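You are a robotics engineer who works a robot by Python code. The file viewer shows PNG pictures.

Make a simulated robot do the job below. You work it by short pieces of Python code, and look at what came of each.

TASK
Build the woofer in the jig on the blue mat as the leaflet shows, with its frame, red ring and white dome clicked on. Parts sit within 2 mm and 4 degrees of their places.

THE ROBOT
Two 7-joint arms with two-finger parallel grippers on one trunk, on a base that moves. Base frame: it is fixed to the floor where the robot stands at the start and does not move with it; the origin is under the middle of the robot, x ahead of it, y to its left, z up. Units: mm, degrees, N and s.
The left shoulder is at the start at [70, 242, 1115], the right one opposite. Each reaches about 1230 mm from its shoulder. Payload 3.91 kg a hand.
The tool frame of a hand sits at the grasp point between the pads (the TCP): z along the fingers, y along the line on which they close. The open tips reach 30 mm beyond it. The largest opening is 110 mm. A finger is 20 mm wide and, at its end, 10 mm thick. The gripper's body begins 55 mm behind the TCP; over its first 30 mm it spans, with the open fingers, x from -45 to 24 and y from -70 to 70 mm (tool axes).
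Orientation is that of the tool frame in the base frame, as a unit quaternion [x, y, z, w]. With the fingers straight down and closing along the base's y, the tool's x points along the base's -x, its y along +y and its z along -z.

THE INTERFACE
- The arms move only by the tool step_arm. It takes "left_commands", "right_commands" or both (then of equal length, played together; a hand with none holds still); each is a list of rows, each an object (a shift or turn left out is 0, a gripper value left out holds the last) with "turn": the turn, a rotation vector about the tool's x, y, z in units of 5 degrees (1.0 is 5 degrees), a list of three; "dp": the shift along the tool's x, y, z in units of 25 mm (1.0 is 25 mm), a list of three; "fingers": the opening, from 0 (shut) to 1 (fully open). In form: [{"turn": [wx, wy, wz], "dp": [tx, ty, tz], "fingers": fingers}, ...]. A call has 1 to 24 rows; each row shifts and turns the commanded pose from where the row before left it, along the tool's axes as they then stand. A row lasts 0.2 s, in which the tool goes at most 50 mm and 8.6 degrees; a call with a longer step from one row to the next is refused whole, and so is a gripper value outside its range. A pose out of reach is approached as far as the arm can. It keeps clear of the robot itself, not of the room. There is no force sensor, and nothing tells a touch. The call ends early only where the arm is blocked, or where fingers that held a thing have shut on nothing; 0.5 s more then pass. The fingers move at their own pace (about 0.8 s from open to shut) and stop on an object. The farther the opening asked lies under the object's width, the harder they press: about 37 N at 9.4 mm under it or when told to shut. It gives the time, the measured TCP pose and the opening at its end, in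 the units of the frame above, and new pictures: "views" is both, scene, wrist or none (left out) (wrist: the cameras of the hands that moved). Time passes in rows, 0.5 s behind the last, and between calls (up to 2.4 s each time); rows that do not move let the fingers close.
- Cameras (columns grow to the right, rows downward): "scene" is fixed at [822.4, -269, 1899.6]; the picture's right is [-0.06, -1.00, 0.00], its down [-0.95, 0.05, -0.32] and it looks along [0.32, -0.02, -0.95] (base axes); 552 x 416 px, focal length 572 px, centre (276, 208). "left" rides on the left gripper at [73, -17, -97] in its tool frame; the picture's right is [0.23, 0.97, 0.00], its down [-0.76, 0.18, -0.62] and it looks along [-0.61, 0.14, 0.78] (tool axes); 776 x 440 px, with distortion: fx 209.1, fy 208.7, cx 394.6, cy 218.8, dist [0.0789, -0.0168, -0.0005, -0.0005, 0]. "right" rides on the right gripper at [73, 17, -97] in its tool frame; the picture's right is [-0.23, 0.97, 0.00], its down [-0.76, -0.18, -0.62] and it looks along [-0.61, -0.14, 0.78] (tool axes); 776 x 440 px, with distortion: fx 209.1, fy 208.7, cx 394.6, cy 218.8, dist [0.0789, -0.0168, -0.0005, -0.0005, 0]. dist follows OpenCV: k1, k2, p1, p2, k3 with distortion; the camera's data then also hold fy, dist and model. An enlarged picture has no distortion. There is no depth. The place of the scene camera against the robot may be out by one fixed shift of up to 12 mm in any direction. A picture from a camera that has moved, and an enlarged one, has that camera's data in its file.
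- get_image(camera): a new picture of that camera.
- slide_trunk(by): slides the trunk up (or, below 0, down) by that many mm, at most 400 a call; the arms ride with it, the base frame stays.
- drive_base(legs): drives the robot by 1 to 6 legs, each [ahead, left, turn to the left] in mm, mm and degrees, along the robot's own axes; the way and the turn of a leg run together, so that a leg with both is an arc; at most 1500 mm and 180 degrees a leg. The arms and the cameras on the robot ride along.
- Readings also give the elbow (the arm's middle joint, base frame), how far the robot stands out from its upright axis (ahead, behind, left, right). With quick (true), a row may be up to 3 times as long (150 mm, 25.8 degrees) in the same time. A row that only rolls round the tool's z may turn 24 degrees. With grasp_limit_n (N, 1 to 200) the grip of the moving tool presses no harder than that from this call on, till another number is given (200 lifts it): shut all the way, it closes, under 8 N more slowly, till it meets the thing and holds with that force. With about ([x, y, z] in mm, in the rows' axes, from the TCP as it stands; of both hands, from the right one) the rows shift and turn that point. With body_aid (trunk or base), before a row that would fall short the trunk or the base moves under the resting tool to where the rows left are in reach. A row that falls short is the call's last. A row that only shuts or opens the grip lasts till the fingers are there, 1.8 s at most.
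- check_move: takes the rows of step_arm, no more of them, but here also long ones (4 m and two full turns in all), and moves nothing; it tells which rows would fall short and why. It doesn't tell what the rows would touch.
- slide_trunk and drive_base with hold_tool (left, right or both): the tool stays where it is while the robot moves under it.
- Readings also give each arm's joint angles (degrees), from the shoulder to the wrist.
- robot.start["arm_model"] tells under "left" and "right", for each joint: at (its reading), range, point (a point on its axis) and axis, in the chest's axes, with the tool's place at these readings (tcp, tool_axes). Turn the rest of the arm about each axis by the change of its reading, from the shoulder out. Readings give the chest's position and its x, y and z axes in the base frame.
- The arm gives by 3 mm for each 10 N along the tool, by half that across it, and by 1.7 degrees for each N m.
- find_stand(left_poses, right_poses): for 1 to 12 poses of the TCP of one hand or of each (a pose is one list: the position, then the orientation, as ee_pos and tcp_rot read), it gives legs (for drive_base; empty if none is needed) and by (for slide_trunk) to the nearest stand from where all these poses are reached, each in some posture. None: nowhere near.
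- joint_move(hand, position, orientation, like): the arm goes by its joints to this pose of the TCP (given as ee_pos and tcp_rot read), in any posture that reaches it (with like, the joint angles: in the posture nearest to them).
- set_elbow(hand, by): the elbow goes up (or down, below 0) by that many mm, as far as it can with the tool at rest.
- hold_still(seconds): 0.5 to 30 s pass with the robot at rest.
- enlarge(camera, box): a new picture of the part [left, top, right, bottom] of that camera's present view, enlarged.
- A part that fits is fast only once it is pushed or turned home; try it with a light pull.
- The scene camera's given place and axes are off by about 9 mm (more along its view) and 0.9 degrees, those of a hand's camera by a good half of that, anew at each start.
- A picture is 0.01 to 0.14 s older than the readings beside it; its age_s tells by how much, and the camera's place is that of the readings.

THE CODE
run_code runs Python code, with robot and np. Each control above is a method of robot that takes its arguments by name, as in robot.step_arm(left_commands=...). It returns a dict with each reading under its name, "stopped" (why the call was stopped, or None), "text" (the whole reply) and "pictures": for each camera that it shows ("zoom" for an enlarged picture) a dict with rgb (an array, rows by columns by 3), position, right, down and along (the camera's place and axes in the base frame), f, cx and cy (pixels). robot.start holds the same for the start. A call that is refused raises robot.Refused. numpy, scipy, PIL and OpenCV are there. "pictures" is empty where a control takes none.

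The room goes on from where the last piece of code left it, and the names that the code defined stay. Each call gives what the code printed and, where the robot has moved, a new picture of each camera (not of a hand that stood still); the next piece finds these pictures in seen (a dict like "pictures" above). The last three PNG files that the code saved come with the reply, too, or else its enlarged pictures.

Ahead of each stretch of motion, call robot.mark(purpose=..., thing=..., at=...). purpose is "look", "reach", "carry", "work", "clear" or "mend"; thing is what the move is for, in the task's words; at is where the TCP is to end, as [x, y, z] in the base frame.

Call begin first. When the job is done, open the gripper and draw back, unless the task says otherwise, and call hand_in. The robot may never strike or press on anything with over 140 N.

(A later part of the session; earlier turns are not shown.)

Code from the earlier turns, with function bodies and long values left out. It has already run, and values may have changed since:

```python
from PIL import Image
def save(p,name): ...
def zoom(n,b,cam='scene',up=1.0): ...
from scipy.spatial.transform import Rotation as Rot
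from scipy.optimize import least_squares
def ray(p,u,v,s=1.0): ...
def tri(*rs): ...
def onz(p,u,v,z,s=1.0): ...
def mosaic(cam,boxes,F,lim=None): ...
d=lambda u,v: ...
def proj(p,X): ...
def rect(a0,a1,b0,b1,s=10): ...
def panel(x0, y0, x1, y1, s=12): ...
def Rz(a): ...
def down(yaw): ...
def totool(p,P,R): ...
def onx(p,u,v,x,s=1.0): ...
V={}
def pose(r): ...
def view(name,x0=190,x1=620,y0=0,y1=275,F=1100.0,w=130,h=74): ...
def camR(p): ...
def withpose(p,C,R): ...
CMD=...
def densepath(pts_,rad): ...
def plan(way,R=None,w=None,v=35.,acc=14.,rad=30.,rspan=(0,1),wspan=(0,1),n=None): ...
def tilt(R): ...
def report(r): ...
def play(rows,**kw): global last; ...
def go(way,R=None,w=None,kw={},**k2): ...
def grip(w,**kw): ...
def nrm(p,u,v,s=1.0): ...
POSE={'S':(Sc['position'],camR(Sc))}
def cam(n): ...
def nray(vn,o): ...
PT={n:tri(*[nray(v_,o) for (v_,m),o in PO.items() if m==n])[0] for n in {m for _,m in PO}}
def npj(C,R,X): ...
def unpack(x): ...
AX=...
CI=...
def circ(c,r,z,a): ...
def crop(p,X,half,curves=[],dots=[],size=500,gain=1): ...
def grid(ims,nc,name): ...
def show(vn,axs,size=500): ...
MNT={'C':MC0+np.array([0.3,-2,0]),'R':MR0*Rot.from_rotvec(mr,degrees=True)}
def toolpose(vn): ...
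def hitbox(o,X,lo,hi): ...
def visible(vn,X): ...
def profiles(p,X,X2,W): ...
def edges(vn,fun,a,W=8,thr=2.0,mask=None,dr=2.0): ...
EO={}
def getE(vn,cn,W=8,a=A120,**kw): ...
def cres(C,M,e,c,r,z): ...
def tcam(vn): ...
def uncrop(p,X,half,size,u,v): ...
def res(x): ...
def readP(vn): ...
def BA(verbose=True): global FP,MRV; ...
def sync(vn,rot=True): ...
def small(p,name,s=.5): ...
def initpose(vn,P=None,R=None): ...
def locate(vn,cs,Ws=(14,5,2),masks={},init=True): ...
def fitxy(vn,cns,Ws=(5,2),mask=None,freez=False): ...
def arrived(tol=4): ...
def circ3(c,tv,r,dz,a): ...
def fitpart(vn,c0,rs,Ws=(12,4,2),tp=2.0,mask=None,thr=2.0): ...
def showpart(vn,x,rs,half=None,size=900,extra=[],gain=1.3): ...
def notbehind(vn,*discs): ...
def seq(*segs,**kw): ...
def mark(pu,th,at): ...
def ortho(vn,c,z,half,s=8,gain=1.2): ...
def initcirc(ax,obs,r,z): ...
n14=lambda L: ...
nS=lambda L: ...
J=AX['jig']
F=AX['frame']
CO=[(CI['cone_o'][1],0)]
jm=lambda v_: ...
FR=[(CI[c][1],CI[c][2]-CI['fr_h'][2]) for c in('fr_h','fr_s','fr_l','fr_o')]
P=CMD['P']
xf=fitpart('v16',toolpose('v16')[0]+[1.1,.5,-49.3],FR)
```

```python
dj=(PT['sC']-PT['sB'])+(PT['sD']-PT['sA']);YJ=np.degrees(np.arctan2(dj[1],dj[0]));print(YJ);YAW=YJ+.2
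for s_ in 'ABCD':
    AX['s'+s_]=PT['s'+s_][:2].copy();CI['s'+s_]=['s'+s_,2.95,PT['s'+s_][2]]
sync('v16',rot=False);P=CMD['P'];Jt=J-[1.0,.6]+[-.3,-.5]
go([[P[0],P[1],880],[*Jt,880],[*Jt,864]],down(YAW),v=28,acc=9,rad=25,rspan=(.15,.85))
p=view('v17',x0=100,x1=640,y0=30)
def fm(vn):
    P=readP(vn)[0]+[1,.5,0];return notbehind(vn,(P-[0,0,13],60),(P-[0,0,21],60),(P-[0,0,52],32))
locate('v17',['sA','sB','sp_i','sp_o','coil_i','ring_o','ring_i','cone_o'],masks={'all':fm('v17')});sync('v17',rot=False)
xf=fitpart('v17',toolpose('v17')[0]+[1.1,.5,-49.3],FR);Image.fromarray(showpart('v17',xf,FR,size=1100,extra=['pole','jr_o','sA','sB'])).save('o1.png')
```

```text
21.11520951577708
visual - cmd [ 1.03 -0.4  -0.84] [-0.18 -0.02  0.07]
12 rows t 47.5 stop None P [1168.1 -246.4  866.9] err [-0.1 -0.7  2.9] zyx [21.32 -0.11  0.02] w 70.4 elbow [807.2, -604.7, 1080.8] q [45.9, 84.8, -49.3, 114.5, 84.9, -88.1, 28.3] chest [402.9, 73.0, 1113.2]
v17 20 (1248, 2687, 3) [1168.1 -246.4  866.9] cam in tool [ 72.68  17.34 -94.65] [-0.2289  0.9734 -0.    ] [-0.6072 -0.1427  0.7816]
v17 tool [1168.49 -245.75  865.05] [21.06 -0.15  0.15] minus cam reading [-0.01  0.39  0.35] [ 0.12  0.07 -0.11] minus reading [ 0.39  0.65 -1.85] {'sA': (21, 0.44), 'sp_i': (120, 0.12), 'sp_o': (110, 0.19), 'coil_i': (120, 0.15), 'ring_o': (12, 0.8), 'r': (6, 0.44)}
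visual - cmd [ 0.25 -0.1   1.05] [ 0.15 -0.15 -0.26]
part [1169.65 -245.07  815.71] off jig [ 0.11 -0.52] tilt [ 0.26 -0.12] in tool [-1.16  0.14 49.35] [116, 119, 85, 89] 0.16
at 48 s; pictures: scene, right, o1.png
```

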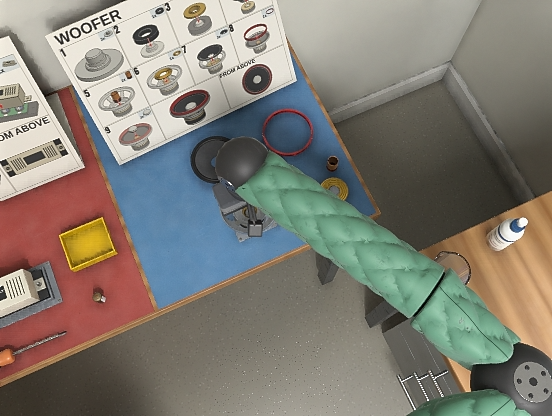

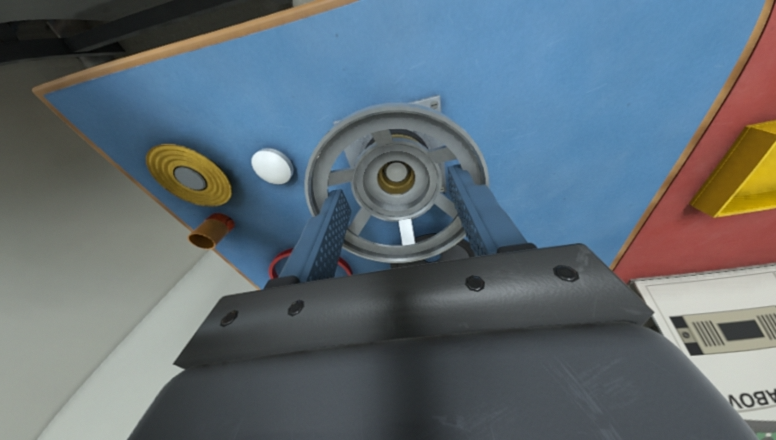

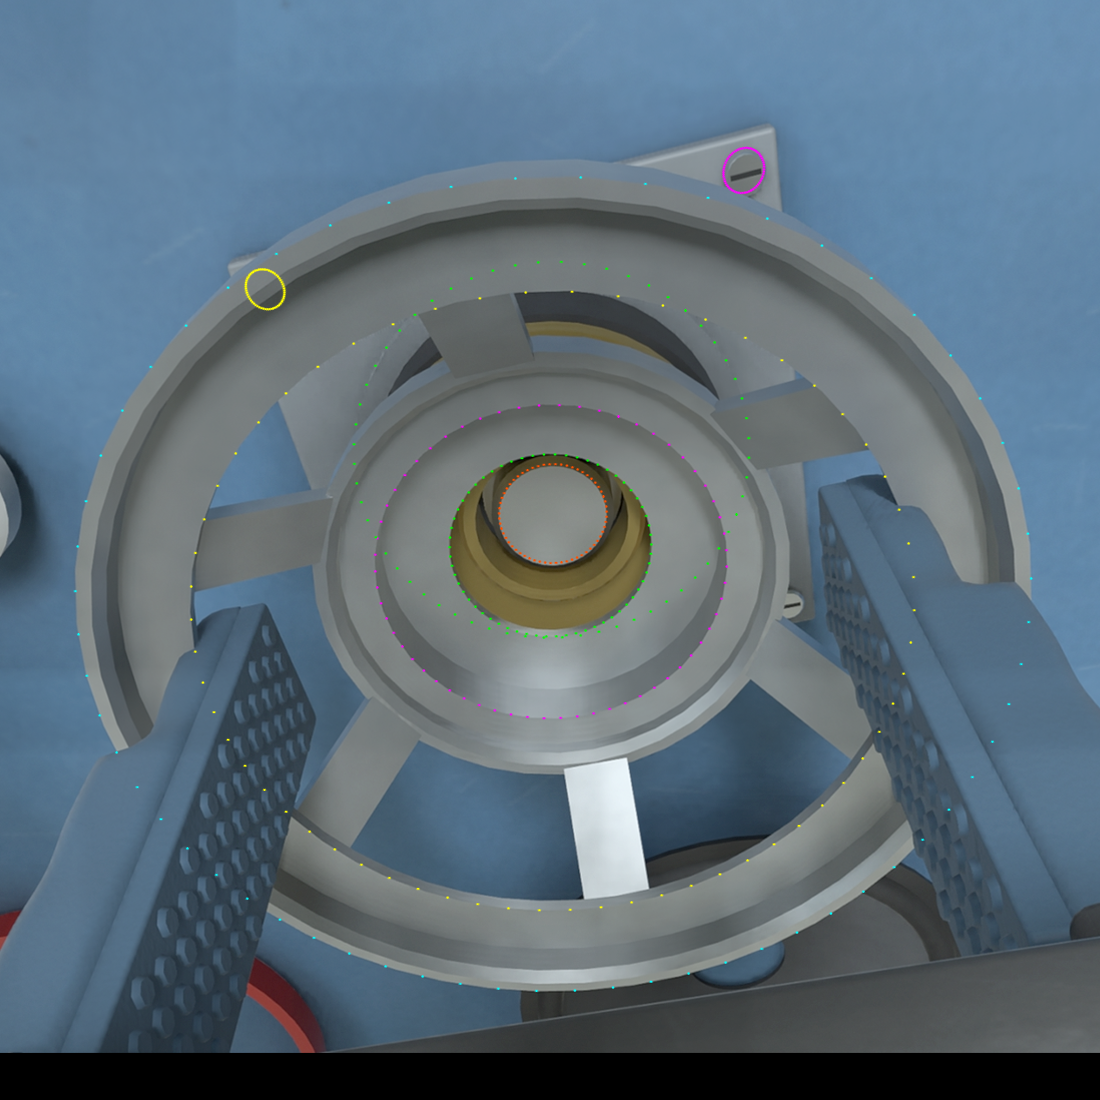

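```python
def through(vn,c,r):
    nb=notbehind(vn,(c,r));return lambda X:~nb(X)
AX['brJ']=J+[-.3,-.5];CI['brJ_i']=['brJ',CI['brass_i'][1],CI['yoke_o'][2]+19]
th=through('v17',xf[:3],14.3)
locate('v17',['pole','sp_i','sp_o','coil_i'],masks={'pole':th},init=False,Ws=(3,2));fitxy('v17',['brJ_i'],Ws=(3,2),mask=th);print(AX['brJ']-J)
xf=fitpart('v17',xf,FR);sync('v17',rot=False)
P=CMD['P'];d_=np.r_[(AX['brJ']+J)/2-xf[:2],0];dz=807.1-xf[2]-0.8
go([P+d_+[0,0,-3],P+d_+[0,0,dz]],v=4,acc=3,rad=2)
def lookframe(vn):
    global xf
    p=view(vn,x0=100,x1=520,y0=60)
    locate(vn,['pole','sA','sp_i','sp_o','coil_i'],masks={'sA':fm(vn)})
    xf=fitpart(vn,xf_guess(vn),FR);fitxy(vn,['brJ_i'],Ws=(4,2));print('brass',AX['brJ']-J)
    Image.fromarray(showpart(vn,xf,FR,size=1000,extra=['pole','brJ_i','jr_o','sA'])).save('o1.png')
xf_guess=lambda vn:toolpose(vn)[0]+[1.1,.5,-49.3]
lookframe('v18')
```

```text
v17 tool [1168.08 -245.74  864.96] [21.14 -0.23  0.13] minus cam reading [-0.41  0.39  0.26] [ 0.1  -0.   -0.03] minus reading [-0.02  0.66 -1.94] {'pole': (120, 0.17), 'sp_i': (120, 0.17), 'sp_o': (109, 0.21), 'coil_i': (120, 0.14), 'r': (6, 0.33)}
brJ [1169.12 -244.81] [np.float64(807.12)] 83 0.07
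[-0.42472272 -0.25912515]
part [1169.3  -245.08  815.62] off jig [-0.24 -0.53] tilt [ 0.23 -0.2 ] in tool [-1.16  0.14 49.35] [116, 118, 86, 89] 0.17
visual - cmd [-0.41  0.   -0.09] [ 0.13 -0.23 -0.17]
4 rows t 51.0 stop None P [1167.1 -245.9  859.2] err [-1.  -0.6  3.6] zyx [21.32 -0.13 -0.09] w 70.4 elbow [805.9, -602.1, 1078.1] q [45.5, 84.6, -49.6, 114.4, 84.4, -87.6, 28.4] chest [402.1, 73.0, 1114.1]
v18 16 (1104, 2104, 3) [1167.1 -245.9  859.2] cam in tool [ 72.19  18.77 -96.16] [-0.229   0.9734 -0.0009] [-0.6075 -0.1422  0.7815]
v18 tool [1169.08 -244.76  856.25] [21.07 -0.17 -0.27] minus cam reading [ 1.64 -0.71 -2.28] [-0.24  0.09 -0.09] minus reading [ 1.98  1.14 -2.95] {'pole': (114, 0.06), 'sp_i': (120, 0.14), 'sp_o': (112, 0.21), 'coil_i': (120, 0.11), 'r': (6, 1.14)}
part [1170.19 -244.43  806.93] off jig [0.65 0.12] tilt [-0.17 -0.07] in tool [-1.1   0.18 49.31] [120, 118, 85, 90] 0.16
brJ [1170.05 -244.47] [np.float64(807.12)] 120 0.11
brass [0.51233388 0.08263356]
at 51 s; pictures: scene, right, o1.png
```

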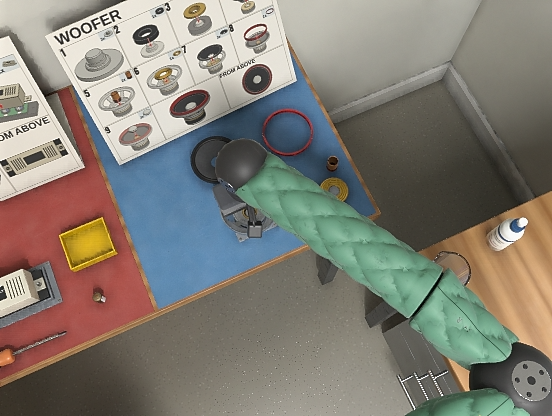

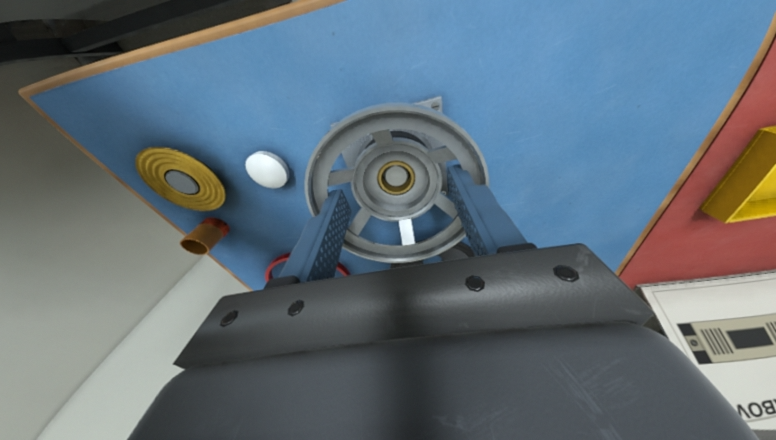

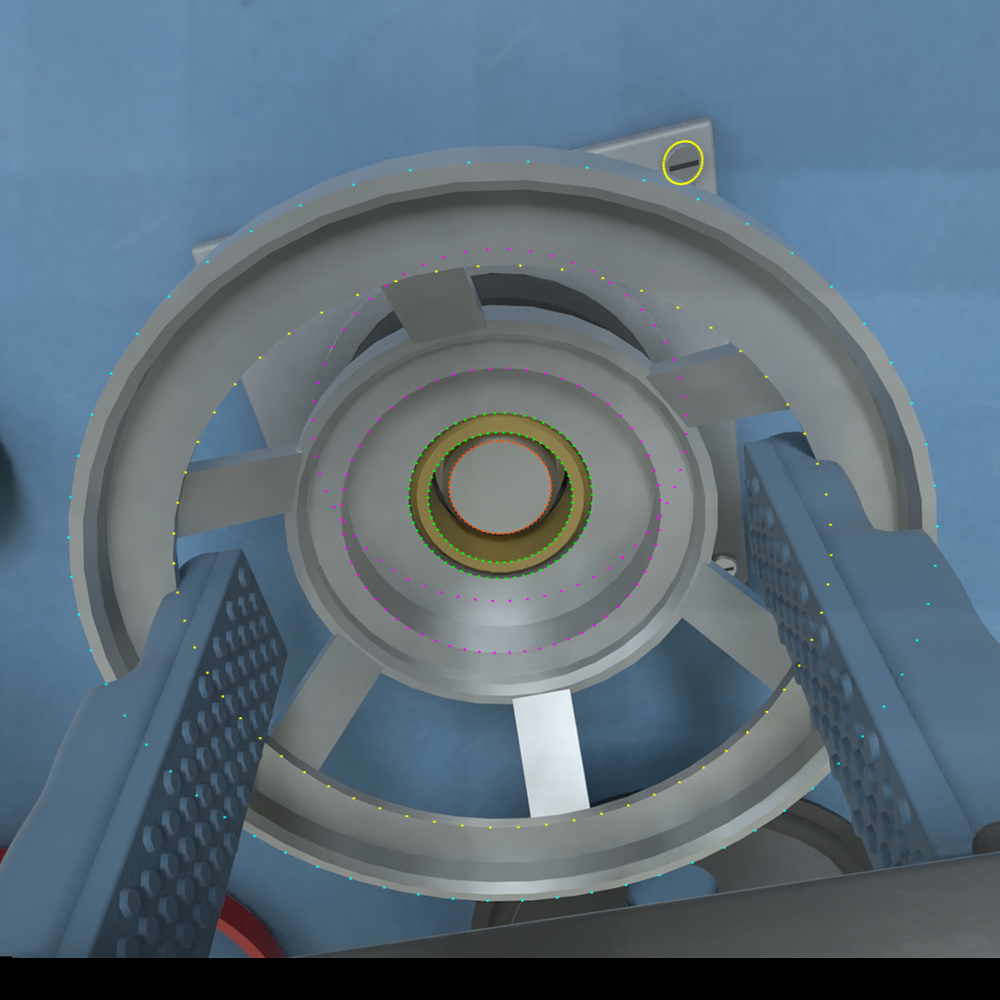

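```python
u_=np.array([np.cos(np.radians(YJ)),np.sin(np.radians(YJ)),0])
m1=np.r_[PT['m1'][:2],778.9];m3=np.r_[PT['m3'][:2],778.9];dm=(m1-m3)/np.linalg.norm(m1-m3);u_=np.array([dm[1],-dm[0],0]);print(np.degrees(np.arctan2(u_[1],u_[0])))
LN={'left':[m1,m1+200*u_],'right':[m3,m3+300*u_],'front':[m1,m3]}
AL=np.linspace(.03,.97,80)
lf=lambda l:(lambda a:LN[l][0]+a[:,None]*(LN[l][1]-LN[l][0]))
def lres(C,M,e,L):
    n=np.cross(L[0]-C,L[1]-C)@M;return (e@n[:2]+n[2])/np.hypot(n[0],n[1])
lm=lambda vn:notbehind(vn,([*AX['spider'],792],34),([*AX['coil'],810],16),([*AX['coil'],795],16),([*AX['coil'],780],16),([*AX['ring'],788],58))
for l in LN:
    for W in(5,2):
        es={v_:edges(v_,lf(l),AL,W,dr=0,mask=lm(v_),thr=4) for v_ in(['S','v1','v2','v3','v6','v8','v11','v14'] if l!='front' else['v6','v11','v17'])};es={a:b for a,b in es.items() if len(b)>5}
        nl=np.cross(LN[l][1]-LN[l][0],[0,0,1]);nl/=np.linalg.norm(nl)
        mkL=lambda x:[LN[l][0]+nl*x[0]+[0,0,x[2]],LN[l][1]+nl*x[1]+[0,0,x[2]]]
        f=lambda x:[lres(POSE[v_][0],POSE[v_][1].as_matrix(),e,mkL(x))*V[v_]['f'] for v_,e in es.items()]
        x=least_squares(lambda x:np.concatenate(f(x)+[[(x[2]+LN[l][0][2]-778.9)*(30 if l=='front' else 3)]]),np.zeros(3),loss='soft_l1',f_scale=.5).x
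        rr=f(x);LN[l]=mkL(x)
    print(l,np.round(LN[l],2).tolist(),{v_:(len(r_),np.median(r_).round(2),r_.std().round(2)) for v_,r_ in zip(es,rr)})
```

```text
20.985267731389595
left [[992.8, -59.77, 778.88], [1179.55, 11.82, 778.88]] {'S': (80, np.float64(0.34), np.float64(0.32)), 'v1': (37, np.float64(0.01), np.float64(0.04)), 'v2': (62, np.float64(0.33), np.float64(0.24)), 'v3': (60, np.float64(-0.28), np.float64(0.1)), 'v8': (32, np.float64(-0.09), np.float64(0.13)), 'v11': (15, np.float64(1.39), np.float64(0.08)), 'v14': (15, np.float64(-0.4), np.float64(0.13))}
right [[1161.73, -500.18, 778.93], [1441.73, -392.48, 778.93]] {'S': (80, np.float64(0.0), np.float64(0.12)), 'v1': (69, np.float64(-0.01), np.float64(0.14)), 'v2': (45, np.float64(0.01), np.float64(0.14)), 'v6': (16, np.float64(-0.06), np.float64(0.23)), 'v11': (18, np.float64(0.15), np.float64(0.13)), 'v14': (15, np.float64(-0.18), np.float64(0.09))}
front [[993.01, -59.65, 778.9], [1161.54, -500.02, 778.9]] {'v6': (14, np.float64(-0.11), np.float64(0.39)), 'v11': (9, np.float64(-0.57), np.float64(0.25)), 'v17': (23, np.float64(0.4), np.float64(0.41))}
at 51 s; pictures: none, as the robot has not moved
```

```python
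def locate(vn,cs,Ws=(14,5,2),masks={},init=True,lines=('left','right','front')):
    if init:initpose(vn)
    Pr,Rr=readP(vn)
    for W in Ws:
        for c in cs:getE(vn,c,W,dr=1.0,mask=masks.get(c,masks.get('all')))
        mall=masks.get('all',lambda X:np.ones(len(X),bool))
        le={l:edges(vn,lf(l),AL,W,dr=0,mask=lambda X:lm(vn)(X)&mall(X),thr=4) for l in lines}
        C0,Rc=POSE[vn]
        def res(x,parts=False):
            C=C0+x[:3];R=Rot.from_rotvec(x[3:],degrees=True)*Rc;M=R.as_matrix();Rt=R*MNT['R'].inv()
            o={c:cres(C,M,EO[vn,c],AX[CI[c][0]],CI[c][1],CI[c][2])*V[vn]['f'] for c in cs if (vn,c) in EO}
            o.update({l:lres(C,M,e,LN[l])*V[vn]['f'] for l,e in le.items() if len(e)})
            o['r']=np.r_[(C-Rt.apply(MNT['C'])-Pr)/1.,(Rt*Rr.inv()).as_rotvec(degrees=True)/.1]*(.5 if W<3 else 4)
            return o if parts else np.concatenate(list(o.values()))
        x=least_squares(res,np.zeros(6),loss='soft_l1',f_scale=.5).x
        x=least_squares(res,x,loss='cauchy',f_scale=.7).x
        POSE[vn]=(C0+x[:3],Rot.from_rotvec(x[3:],degrees=True)*Rc)
    P,R=toolpose(vn)
    print(vn,'tool',P.round(2),tilt(R),'-camread',(P-Pr).round(2),(R*Rr.inv()).as_rotvec(degrees=True).round(2),{c:(len(e),round(float(np.median(np.abs(e))),2)) for c,e in res(x,True).items()})
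def wide(vn):return view(vn,x0=0,x1=776,y0=0,y1=300)
AX['poJ']=J.copy();CI['poJ']=['poJ',*CI['pole'][1:]]
def lookframe(vn,size=700):
    global xf
    p=wide(vn)
    locate(vn,['sp_i','sp_o','coil_i'],masks={'all':fm(vn)})
    xf=fitpart(vn,xf_guess(vn),FR)
    AX['brJ']=xf[:2].copy();CI['brJ_i'][2]=807.12;fitxy(vn,['brJ_i'],Ws=(14,3));AX['poJ']=J.copy();fitxy(vn,['poJ'],Ws=(14,3),mask=through(vn,[*AX['brJ'],807.12],11.3));print('brass',(AX['brJ']-J).round(2),'pole',(AX['poJ']-J).round(2))
    Image.fromarray(showpart(vn,xf,FR,size=size,half=60,extra=['pole','brJ_i','jr_o','sA'])).save('o1.png')
lookframe('v19')
```

```text
v19 35 (1552, 3959, 3) [1167.1 -245.9  859.2] cam in tool [ 70.23  16.94 -94.25] [-0.2289  0.9735 -0.0006] [-0.6081 -0.1426  0.781 ]
v19 tool [1168.91 -244.88  856.61] [21.1  -0.19 -0.07] -camread [-1.12  0.19 -0.07] [-0.03  0.11 -0.07] {'sp_i': (120, 0.11), 'sp_o': (111, 0.15), 'coil_i': (120, 0.07), 'left': (58, 0.18), 'right': (46, 0.15), 'front': (40, 0.29), 'r': (6, 0.24)}
part [1170.03 -244.37  807.24] off jig [0.49 0.19] tilt [ 0.03 -0.06] in tool [-1.1   0.19 49.38] [120, 118, 85, 89] 0.2
brJ [1170.06 -244.36] [807.12] 120 0.1
poJ [1169.55 -244.42] [np.float64(804.16)] 117 0.1
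brass [0.52 0.19] pole [0.01 0.13]
at 54 s; pictures: o1.png
```

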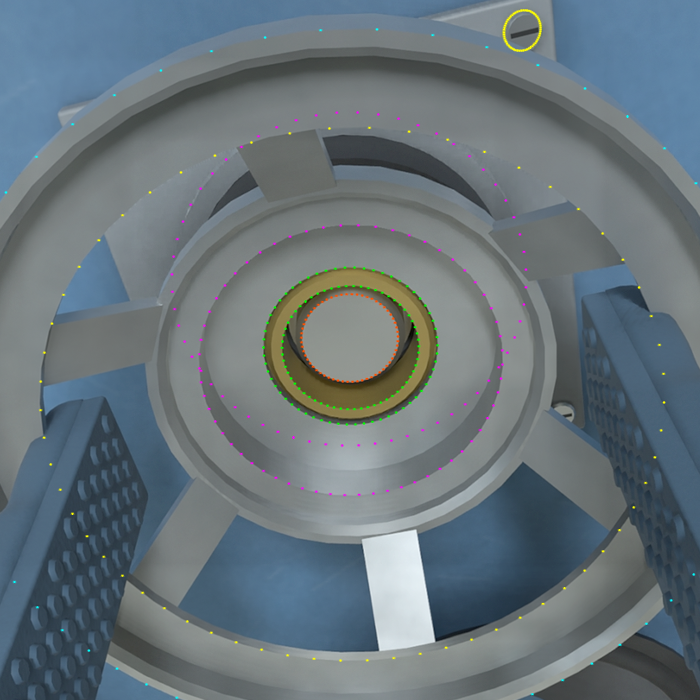

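```python
P=CMD['P'].copy();print(P)
mark("work","frame",[P[0],P[1],856.5])
Pn=P+[-.35,-.1,0]
seq(dict(way=[Pn+[0,0,-.5],Pn+[0,0,-8.5]],v=3,acc=2.5,rad=.5),dict(n=2))
lookframe('v20')
```

```text
[1168.10408345 -245.34534027  855.64112193]
6 rows t 55.4 stop None P [1167.9 -246.2  858.5] err [ 0.1 -0.8 11.4] zyx [21.32 -0.13 -0.09] w 70.4 elbow [806.5, -600.4, 1077.1] q [45.3, 84.4, -49.6, 114.0, 84.4, -87.4, 28.1] chest [400.1, 74.7, 1114.3]
v20 35 (1552, 3959, 3) [1167.9 -246.2  858.5] cam in tool [ 70.94  17.32 -94.85] [-0.2291  0.9734 -0.0019] [-0.6088 -0.1419  0.7806]
v20 tool [1168.96 -244.99  856.51] [21.09 -0.22 -0.  ] -camread [-1.11  0.15 -0.12] [-0.03  0.11 -0.07] {'sp_i': (120, 0.13), 'sp_o': (111, 0.15), 'coil_i': (120, 0.08), 'left': (58, 0.19), 'right': (45, 0.18), 'front': (40, 0.36), 'r': (6, 0.26)}
part [1170.04 -244.41  807.16] off jig [0.5  0.14] tilt [0.07 0.  ] in tool [-1.05  0.22 49.35] [120, 118, 85, 90] 0.19
brJ [1170.03 -244.41] [807.12] 120 0.06
poJ [1169.54 -244.46] [np.float64(804.16)] 115 0.08
brass [0.49 0.14] pole [-0.    0.09]
at 56 s; pictures: scene, o1.png
```

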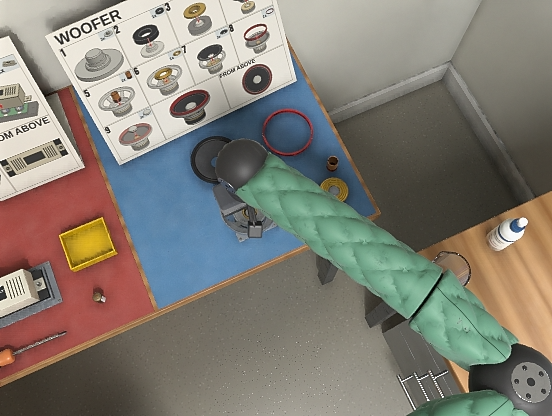

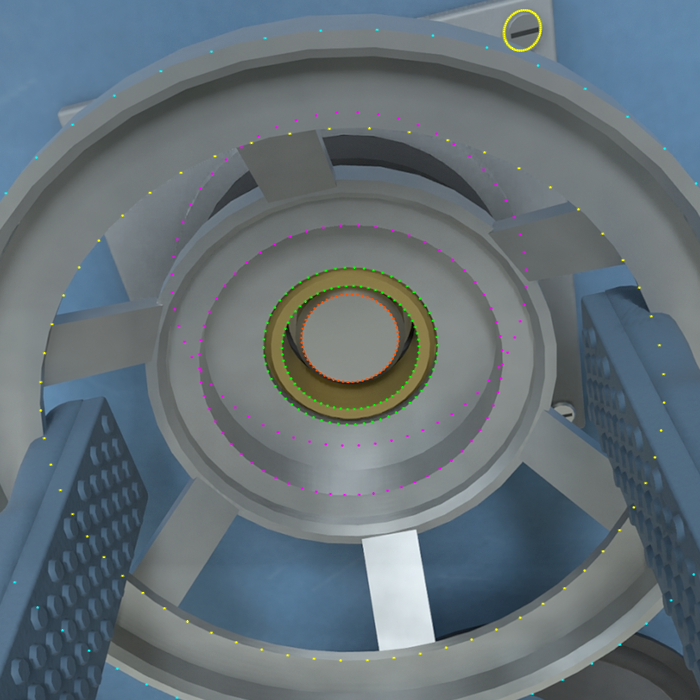

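```python
mark("work","frame",[P[0],P[1],858.3])
go([np.r_[CMD['P'][:2],858.3]],v=4,acc=3)
lookframe('v21')
xbj=fitpart('v21',[*xf[:2],xf[2]],[(CI['brass_i'][1],0)],tp=.1)
cs=[crop(tcam(v_),[0,0,52],36,size=750,gain=1.3) for v_ in('v20','v21')];grid(cs,2,'o1.png')
```

```text
4 rows t 57.5 stop None P [1168.3 -246.3  857.8] err [ 0.5 -0.9 -0.5] zyx [21.32 -0.13 -0.09] w 70.4 elbow [809.2, -601.0, 1076.2] q [45.4, 84.6, -49.4, 114.4, 84.5, -87.6, 28.4] chest [402.8, 73.2, 1113.8]
v21 35 (1552, 3959, 3) [1168.3 -246.3  857.8] cam in tool [ 73.3   16.74 -96.66] [-0.2298  0.9732 -0.0007] [-0.6067 -0.1427  0.782 ]
v21 tool [1168.83 -244.63  857.6 ] [21.09 -0.15  0.01] -camread [0.55 2.21 0.04] [ 0.06  0.06 -0.03] {'sp_i': (120, 0.13), 'sp_o': (108, 0.15), 'coil_i': (120, 0.09), 'left': (59, 0.23), 'right': (46, 0.36), 'front': (40, 0.36), 'r': (6, 0.28)}
part [1169.86 -244.06  808.27] off jig [0.32 0.5 ] tilt [0.07 0.08] in tool [-1.04  0.2  49.34] [120, 119, 85, 89] 0.2
brJ [1170.39 -243.97] [807.12] 120 0.56
poJ [1169.65 -244.42] [np.float64(804.16)] 120 0.11
brass [0.85 0.59] pole [0.11 0.13]
part [1169.85 -244.06  808.2 ] off jig [0.31 0.5 ] tilt [ 0.01 -0.  ] in tool [-1.03  0.2  49.4 ] [120] 0.06
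at 58 s; pictures: scene, o1.png
```

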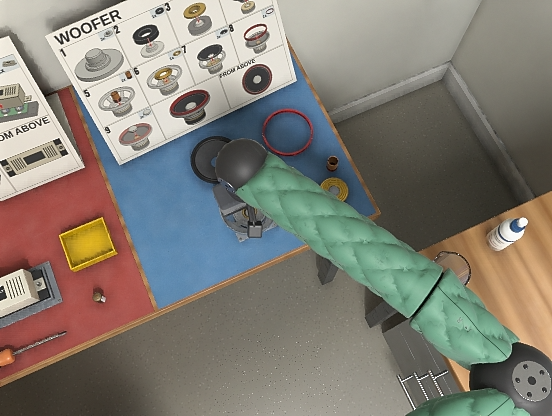

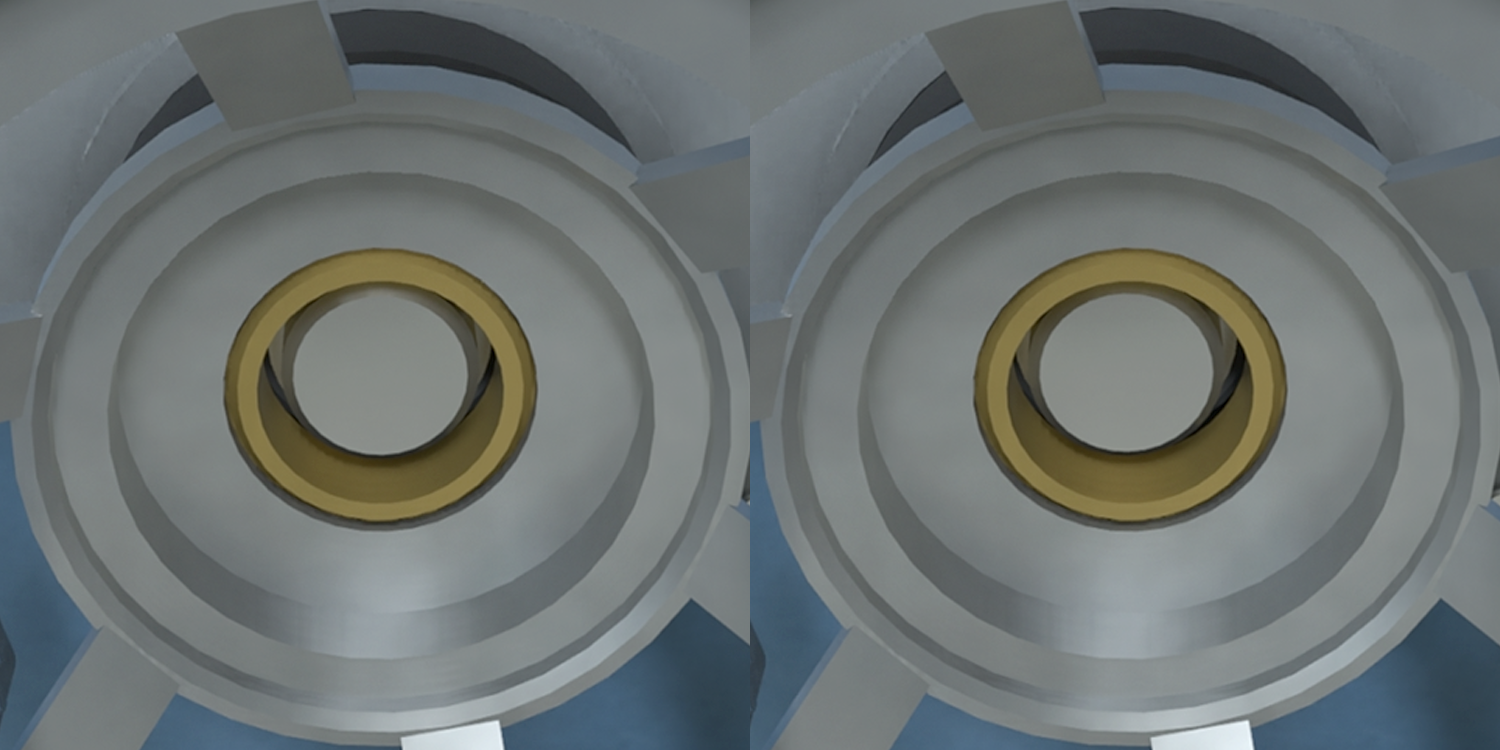

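```python
sync('v21',rot=False);P=CMD['P']
mark("carry","frame",[P[0]-.3,P[1]-.4,856.4])
seq(dict(way=[P+[-.35,-.45,-.1]]),dict(way=[P+[-.35,-.45,-1.8]]))
lookframe('v22')
```

```text
visual - cmd [ 1.08  0.81 -0.7 ] [ 0.01 -0.15 -0.22]
2 rows t 58.9 stop None P [1167.1 -244.8  858.4] err [-1.4  0.3  2.6] zyx [21.32 -0.11  0.02] w 70.4 elbow [804.5, -600.2, 1077.4] q [45.3, 84.7, -49.4, 114.4, 84.5, -87.4, 28.3] chest [402.7, 73.2, 1113.9]
v22 35 (1552, 3959, 3) [1167.1 -244.8  858.4] cam in tool [ 72.87  16.02 -95.55] [-0.2299  0.9732  0.0006] [-0.6075 -0.144   0.7811]
v22 tool [1168.24 -245.28  856.58] [21.11 -0.23  0.01] -camread [ 0.36  0.69 -0.57] [ 0.01  0.04 -0.  ] {'sp_i': (120, 0.12), 'sp_o': (112, 0.17), 'coil_i': (120, 0.08), 'left': (59, 0.15), 'right': (45, 0.28), 'front': (40, 0.27), 'r': (6, 0.19)}
part [1169.34 -244.72  807.24] off jig [-0.2  -0.16] tilt [ 0.08 -0.  ] in tool [-1.04  0.19 49.34] [120, 120, 84, 89] 0.2
brJ [1169.38 -244.71] [807.12] 120 0.06
poJ [1169.63 -244.51] [np.float64(804.16)] 117 0.08
brass [-0.16 -0.16] pole [0.09 0.05]
at 60 s; pictures: scene, o1.png
```

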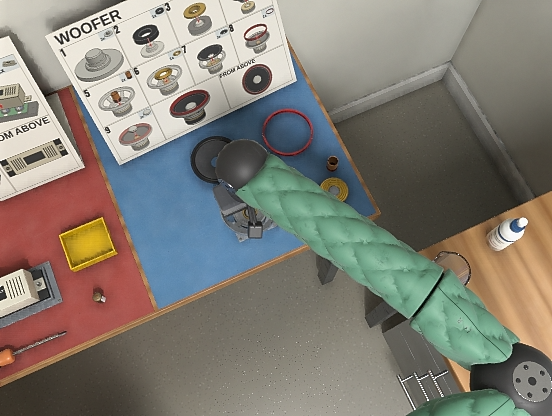

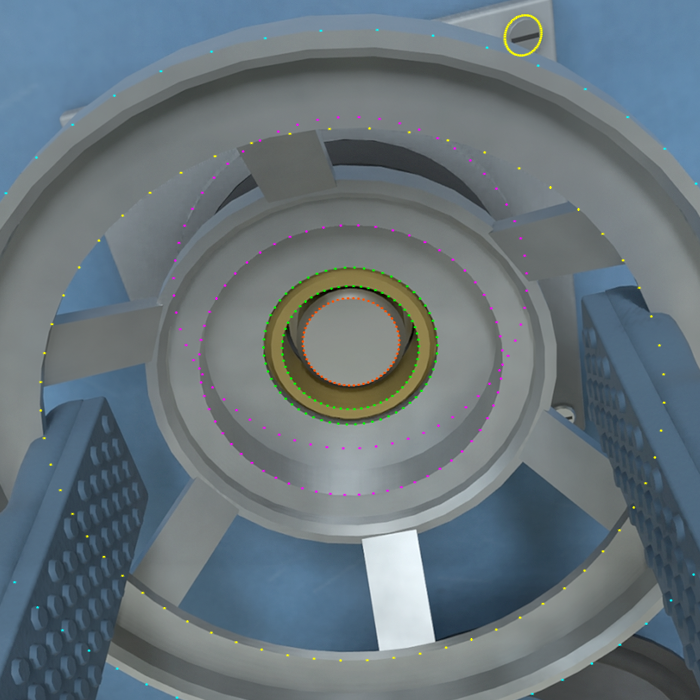

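```python
sync('v22',rot=False);P=CMD['P'];C_=AX['coil']
mark("clear","frame",P);grip(58)
mark("reach","voice coil",[*C_,830])
go([[P[0],P[1],896],[*C_,896],[*C_,849]],down(YAW),42,v=32,acc=10,rad=20,wspan=(.15,.6))
p=wide('v23')
locate('v23',['sp_i','sp_o','coil_i','ring_o','ring_i','cone_o'],lines=('right',),masks={'all':notbehind('v23',([*J,843],59),([*J,835],59))});sync('v23',rot=False)
small(p,'o1.png',.4)
```

```text
visual - cmd [-0.24 -0.2   0.78] [ 0.01 -0.23 -0.21]
t 60.5 stop None P [1167.7 -247.2  858.8] err [-0.5 -1.9  2.2] zyx [21.32  0.   -0.  ] w 57.5 elbow [804.5, -600.2, 1077.4] q [45.3, 84.7, -49.4, 114.3, 84.6, -87.5, 28.2] chest [402.7, 73.2, 1113.9]
12 rows t 63.4 stop None P [1265.1 -420.3  851.8] err [-1.7 -1.7  2.8] zyx [21.32 -0.15 -0.2 ] w 41.6 elbow [793.9, -610.0, 1087.3] q [43.0, 86.4, -47.4, 92.9, 86.6, -85.4, 5.2] chest [402.7, 72.8, 1114.9]
v23 35 (1552, 3959, 3) [1265.1 -420.3  851.8] cam in tool [ 71.31  15.98 -95.16] [-0.2252  0.9743  0.0009] [-0.6066 -0.1409  0.7825]
v23 tool [1266.78 -418.98  849.92] [21.42 -0.02 -0.42] -camread [-0.34  1.66 -0.1 ] [-0.16  0.18  0.03] {'sp_i': (120, 0.08), 'sp_o': (120, 0.27), 'coil_i': (120, 0.22), 'ring_o': (42, 0.52), 'ring_i': (33, 0.64), 'cone_o': (42, 0.72), 'right': (52, 0.51), 'r': (6, 0.48)}
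visual - cmd [ 0.01 -0.4   0.92] [-0.42 -0.02  0.1 ]
at 63 s; pictures: scene, right, o1.png
```

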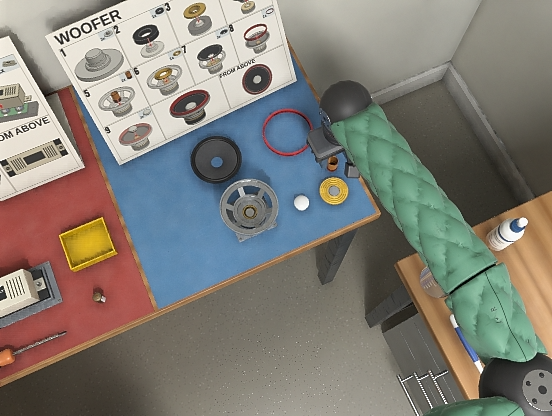

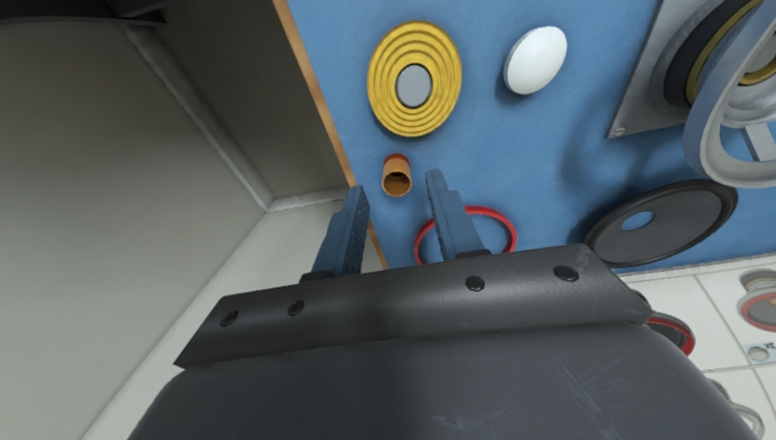

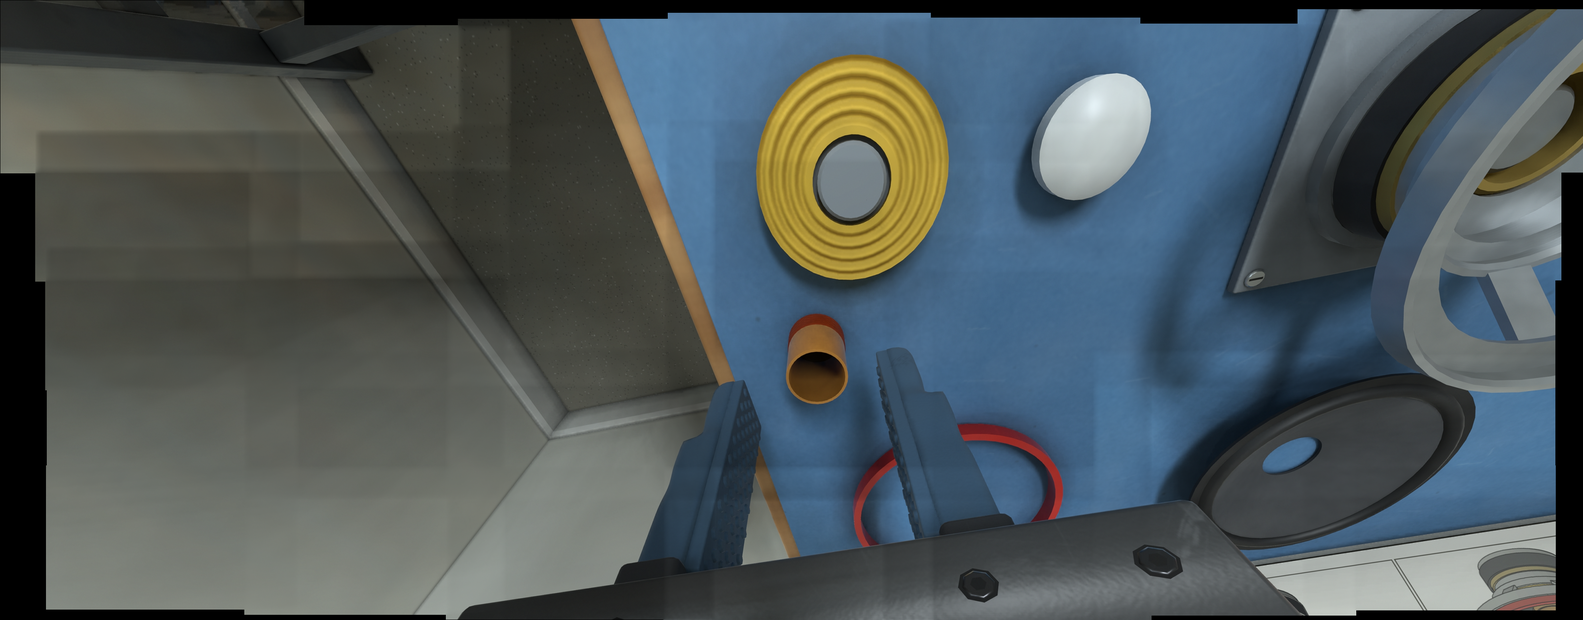

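```python
go([[*C_,830]],v=9,acc=7)
if arrived(): grip(0,grasp_limit_n=12)
p=wide('v24')
fmJ=lambda vn:notbehind(vn,([*J,843],59),([*J,835],59),([*J,800],34))
locate('v24',['sp_i','sp_o','ring_o','ring_i','cone_o','dome'],lines=('right',),masks={'all':fmJ('v24')});sync('v24',rot=False)
CL=[(CI['coil_i'][1],0)]
xc=fitpart('v24',[*C_,CI['coil_i'][2]],CL)
near=np.radians(YAW+180+np.linspace(-70,60,50))
Image.fromarray(showpart('v24',xc,CL+[(11.3,-31),(10.9,0)],half=28,size=900)).save('o1.png')
```

```text
4 rows t 64.6 stop None P [1266.4 -418.6  830.5] err [-0.4 -0.   0.5] zyx [21.32 -0.15 -0.2 ] w 41.6 elbow [798.6, -607.5, 1080.5] q [41.8, 86.0, -48.0, 92.6, 86.2, -83.6, 5.2] chest [402.8, 72.8, 1114.9]
t 66.5 stop None P [1265.4 -420.5  829.8] err [-1.4 -1.9 -0.2] zyx [21.56  0.09 -0.13] w 22.0 elbow [798.6, -607.5, 1080.5] q [41.8, 86.0, -48.0, 92.4, 86.4, -83.7, 5.0] chest [402.8, 72.8, 1114.9]
v24 35 (1552, 3959, 3) [1265.4 -420.5  829.8] cam in tool [ 70.63  17.88 -97.36] [-0.2293  0.9734 -0.0005] [-0.6073 -0.1427  0.7815]
v24 tool [1267.11 -418.86  829.2 ] [21.47  0.07 -0.14] -camread [-0.41  0.1  -1.12] [-0.04  0.1   0.07] {'sp_i': (120, 0.13), 'sp_o': (120, 0.32), 'ring_o': (28, 0.21), 'ring_i': (20, 0.24), 'cone_o': (23, 2.56), 'dome': (120, 0.26), 'right': (32, 0.3), 'r': (6, 0.3)}
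visual - cmd [ 0.34 -0.28 -0.8 ] [-0.14  0.07  0.16]
part [1267.02 -418.8   810.48] off jig [  97.48 -174.25] tilt [-0.06  0.  ] in tool [ 0.02  0.12 18.72] [93] 0.05
at 67 s; pictures: scene, right, o1.png
```

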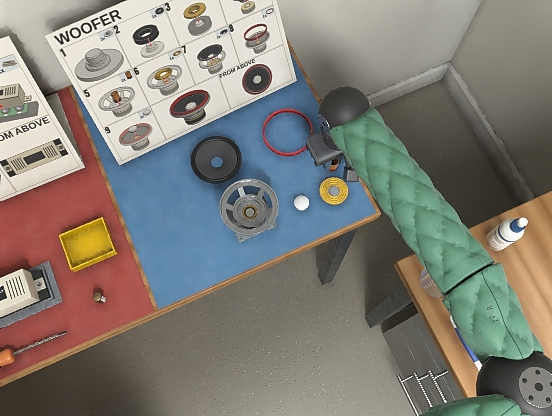

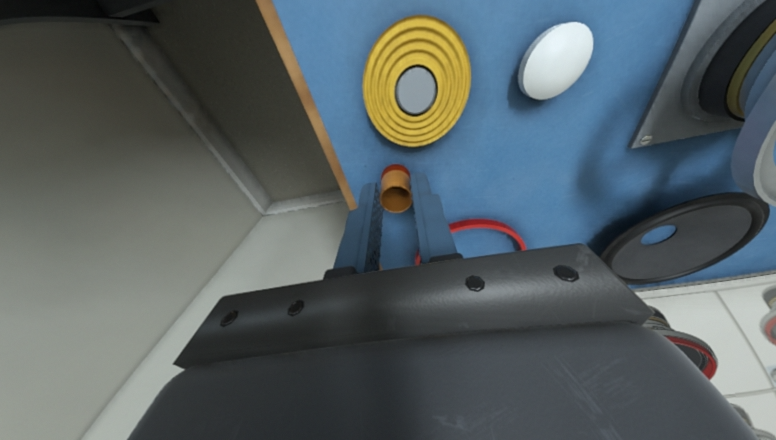

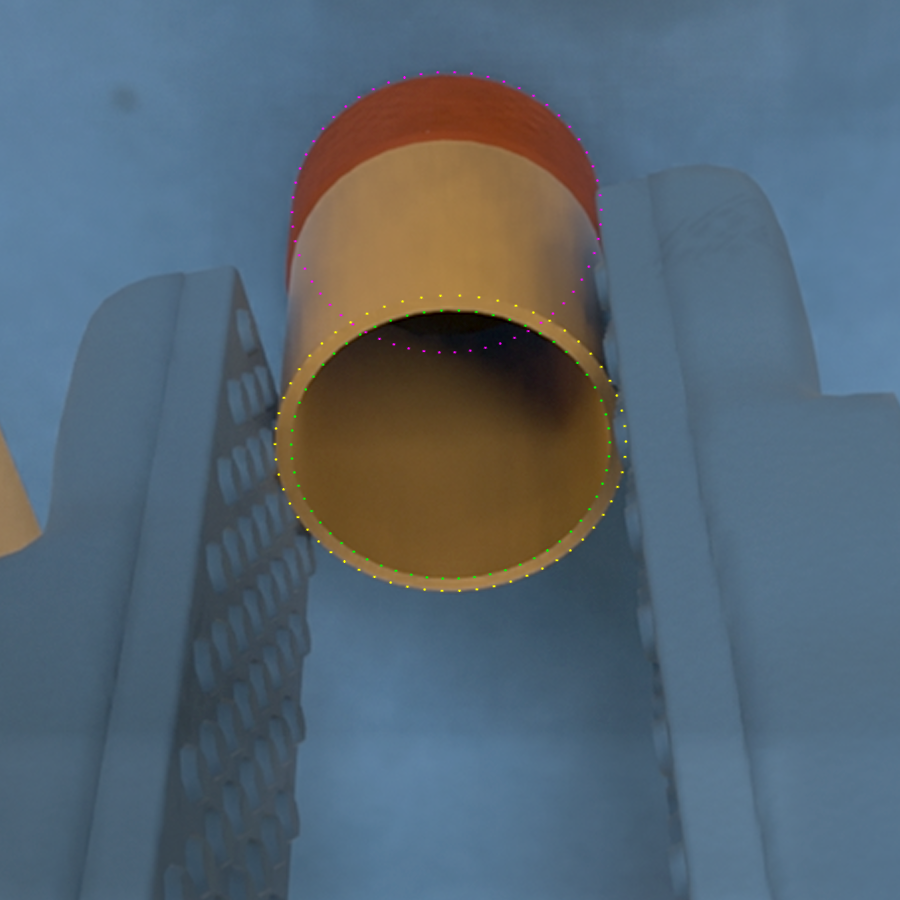

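```python
AX['frJ']=xf[:2].copy()
for c,(r_,dz) in zip(('frJ_h','frJ_s','frJ_l','frJ_o'),FR):CI[c]=['frJ',r_,807.2+dz]
P=CMD['P'];mark("carry","voice coil",[*J,846]);Jt=J-[.1,.1]
seq(dict(way=[[P[0],P[1],912],[*Jt,912],[*Jt,860.5]],v=30,acc=9,rad=22),dict(n=1))
def lookcoil(vn):
    global xc,xf
    p=wide(vn)
    P=readP(vn)[0];cm_=notbehind(vn,(P-[0,0,19],13.5),(P-[0,0,35],13.5),(P-[0,0,50],13.5))
    locate(vn,['sp_i','sp_o','frJ_s','frJ_l','frJ_o'],masks={'all':fmJ(vn),'frJ_s':cm_,'frJ_l':cm_,'frJ_o':cm_})
    xc=fitpart(vn,toolpose(vn)[0]-[0,0,18.7],CL)
    xf=fitpart(vn,xf,FR,mask=cm_)
    Image.fromarray(showpart(vn,xc,CL+[(11.2,-31)],half=30,size=800,extra=['brJ_i','pole','frJ_h','frJ_s'])).save('o1.png')
lookcoil('v25');sync('v25',rot=False)
```

```text
15 rows t 69.7 stop None P [1166.9 -245.1  861.9] err [-2.5 -0.4  1.4] zyx [21.56  0.07 -0.25] w 22.0 elbow [808.3, -599.3, 1074.2] q [45.8, 84.5, -49.5, 114.4, 84.6, -88.2, 28.1] chest [403.6, 74.0, 1114.7]
v25 35 (1552, 3959, 3) [1166.9 -245.1  861.9] cam in tool [ 70.97  17.17 -95.57] [-0.2282  0.9736  0.0003] [-0.6067 -0.1425  0.782 ]
v25 tool [1168.69 -243.94  861.18] [21.42 -0.01 -0.19] -camread [-0.19  0.42  0.61] [ 0.08  0.   -0.04] {'sp_i': (120, 0.16), 'sp_o': (110, 0.18), 'frJ_s': (53, 0.17), 'frJ_l': (79, 0.21), 'frJ_o': (87, 0.24), 'left': (61, 0.2), 'right': (56, 0.18), 'front': (41, 0.27), 'r': (6, 0.2)}
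part [1168.67 -243.88  842.41] off jig [-0.87  0.68] tilt [-0.12 -0.19] in tool [-0.02  0.12 18.78] [93] 0.06
part [1169.31 -244.74  807.25] off jig [-0.23 -0.18] tilt [-0.04  0.03] in tool [-0.34 -0.8  53.94] [58, 53, 79, 87] 0.17
visual - cmd [-0.75  0.71  0.68] [-0.19 -0.01  0.11]
at 70 s; pictures: scene, right, o1.png
```

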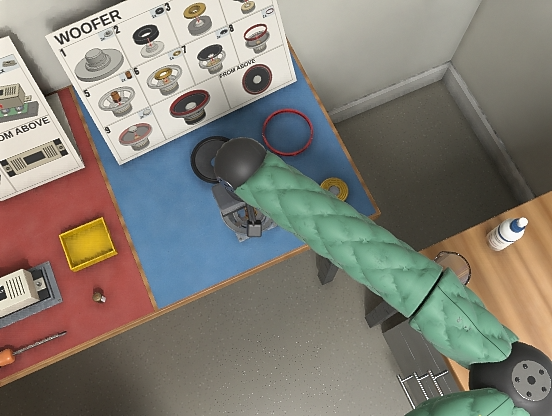

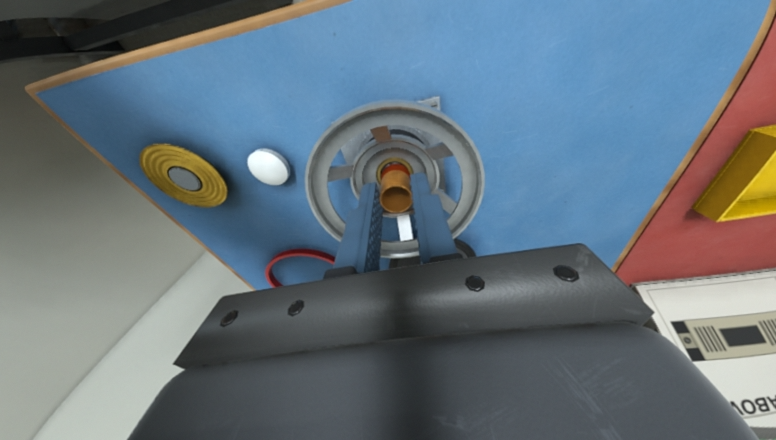

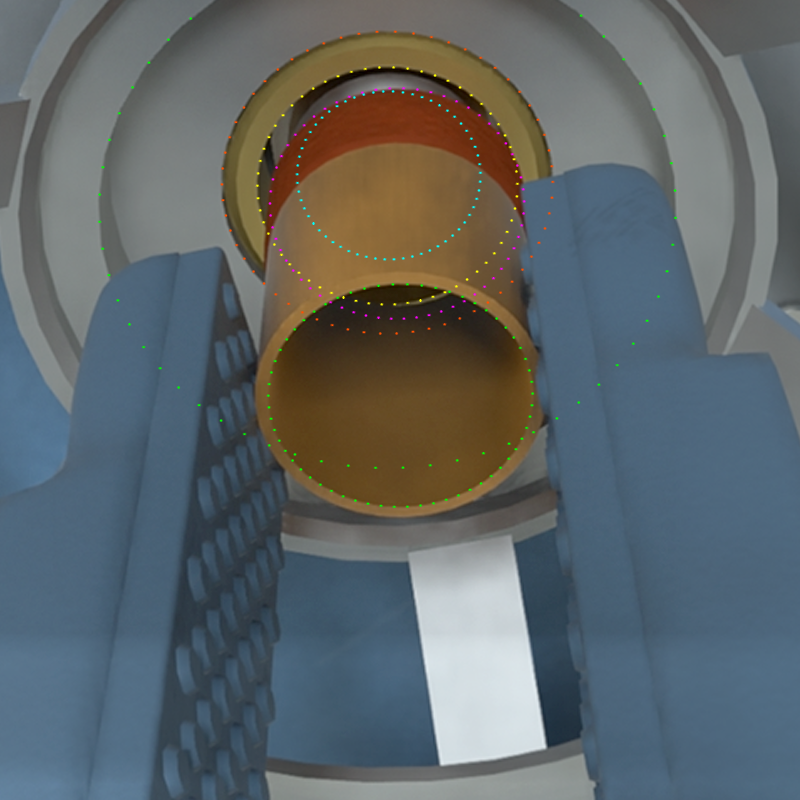

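```python
def bottom(x,h):return x[:3]+Rot.from_rotvec([x[3],x[4],0],degrees=True).apply([0,0,-h])
tg=J+[-.1,-.1];b=bottom(xc,31)
seq(dict(way=[CMD['P']+np.r_[tg-b[:2],808.2-b[2]]],v=2.5,acc=3),dict(n=1))
lookcoil('v26');sync('v26',rot=False);print(bottom(xc,31)-np.r_[tg,807.2])
```

```text
3 rows t 70.7 stop None P [1168.4 -247.   858.8] err [-1.  -2.4  0.8] zyx [21.56  0.09 -0.13] w 22.0 elbow [808.7, -600.0, 1071.7] q [45.6, 84.4, -49.6, 114.2, 84.5, -87.9, 28.0] chest [403.7, 74.0, 1114.7]
v26 35 (1552, 3959, 3) [1168.4 -247.   858.8] cam in tool [ 72.74  18.51 -96.06] [-0.228   0.9737  0.0011] [-0.6057 -0.1427  0.7827]
v26 tool [1169.51 -244.98  857.73] [21.41 -0.01 -0.15] -camread [ 1.38  0.77 -0.14] [ 0.05 -0.09 -0.06] {'sp_i': (120, 0.15), 'sp_o': (109, 0.18), 'frJ_s': (59, 0.19), 'frJ_l': (82, 0.21), 'frJ_o': (84, 0.24), 'left': (59, 0.23), 'right': (55, 0.17), 'front': (39, 0.28), 'r': (6, 0.34)}
part [1169.48 -244.91  838.97] off jig [-0.06 -0.35] tilt [-0.1  -0.14] in tool [-0.01  0.13 18.76] [93] 0.06
part [1169.31 -244.74  807.24] off jig [-0.23 -0.18] tilt [-0.05  0.03] in tool [ 0.06  0.43 50.48] [55, 59, 82, 84] 0.17
visual - cmd [ 0.16 -0.33 -0.25] [-0.15 -0.01  0.09]
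[ 0.12203989 -0.30892909  0.76821794]
at 71 s; pictures: scene, right, o1.png
```

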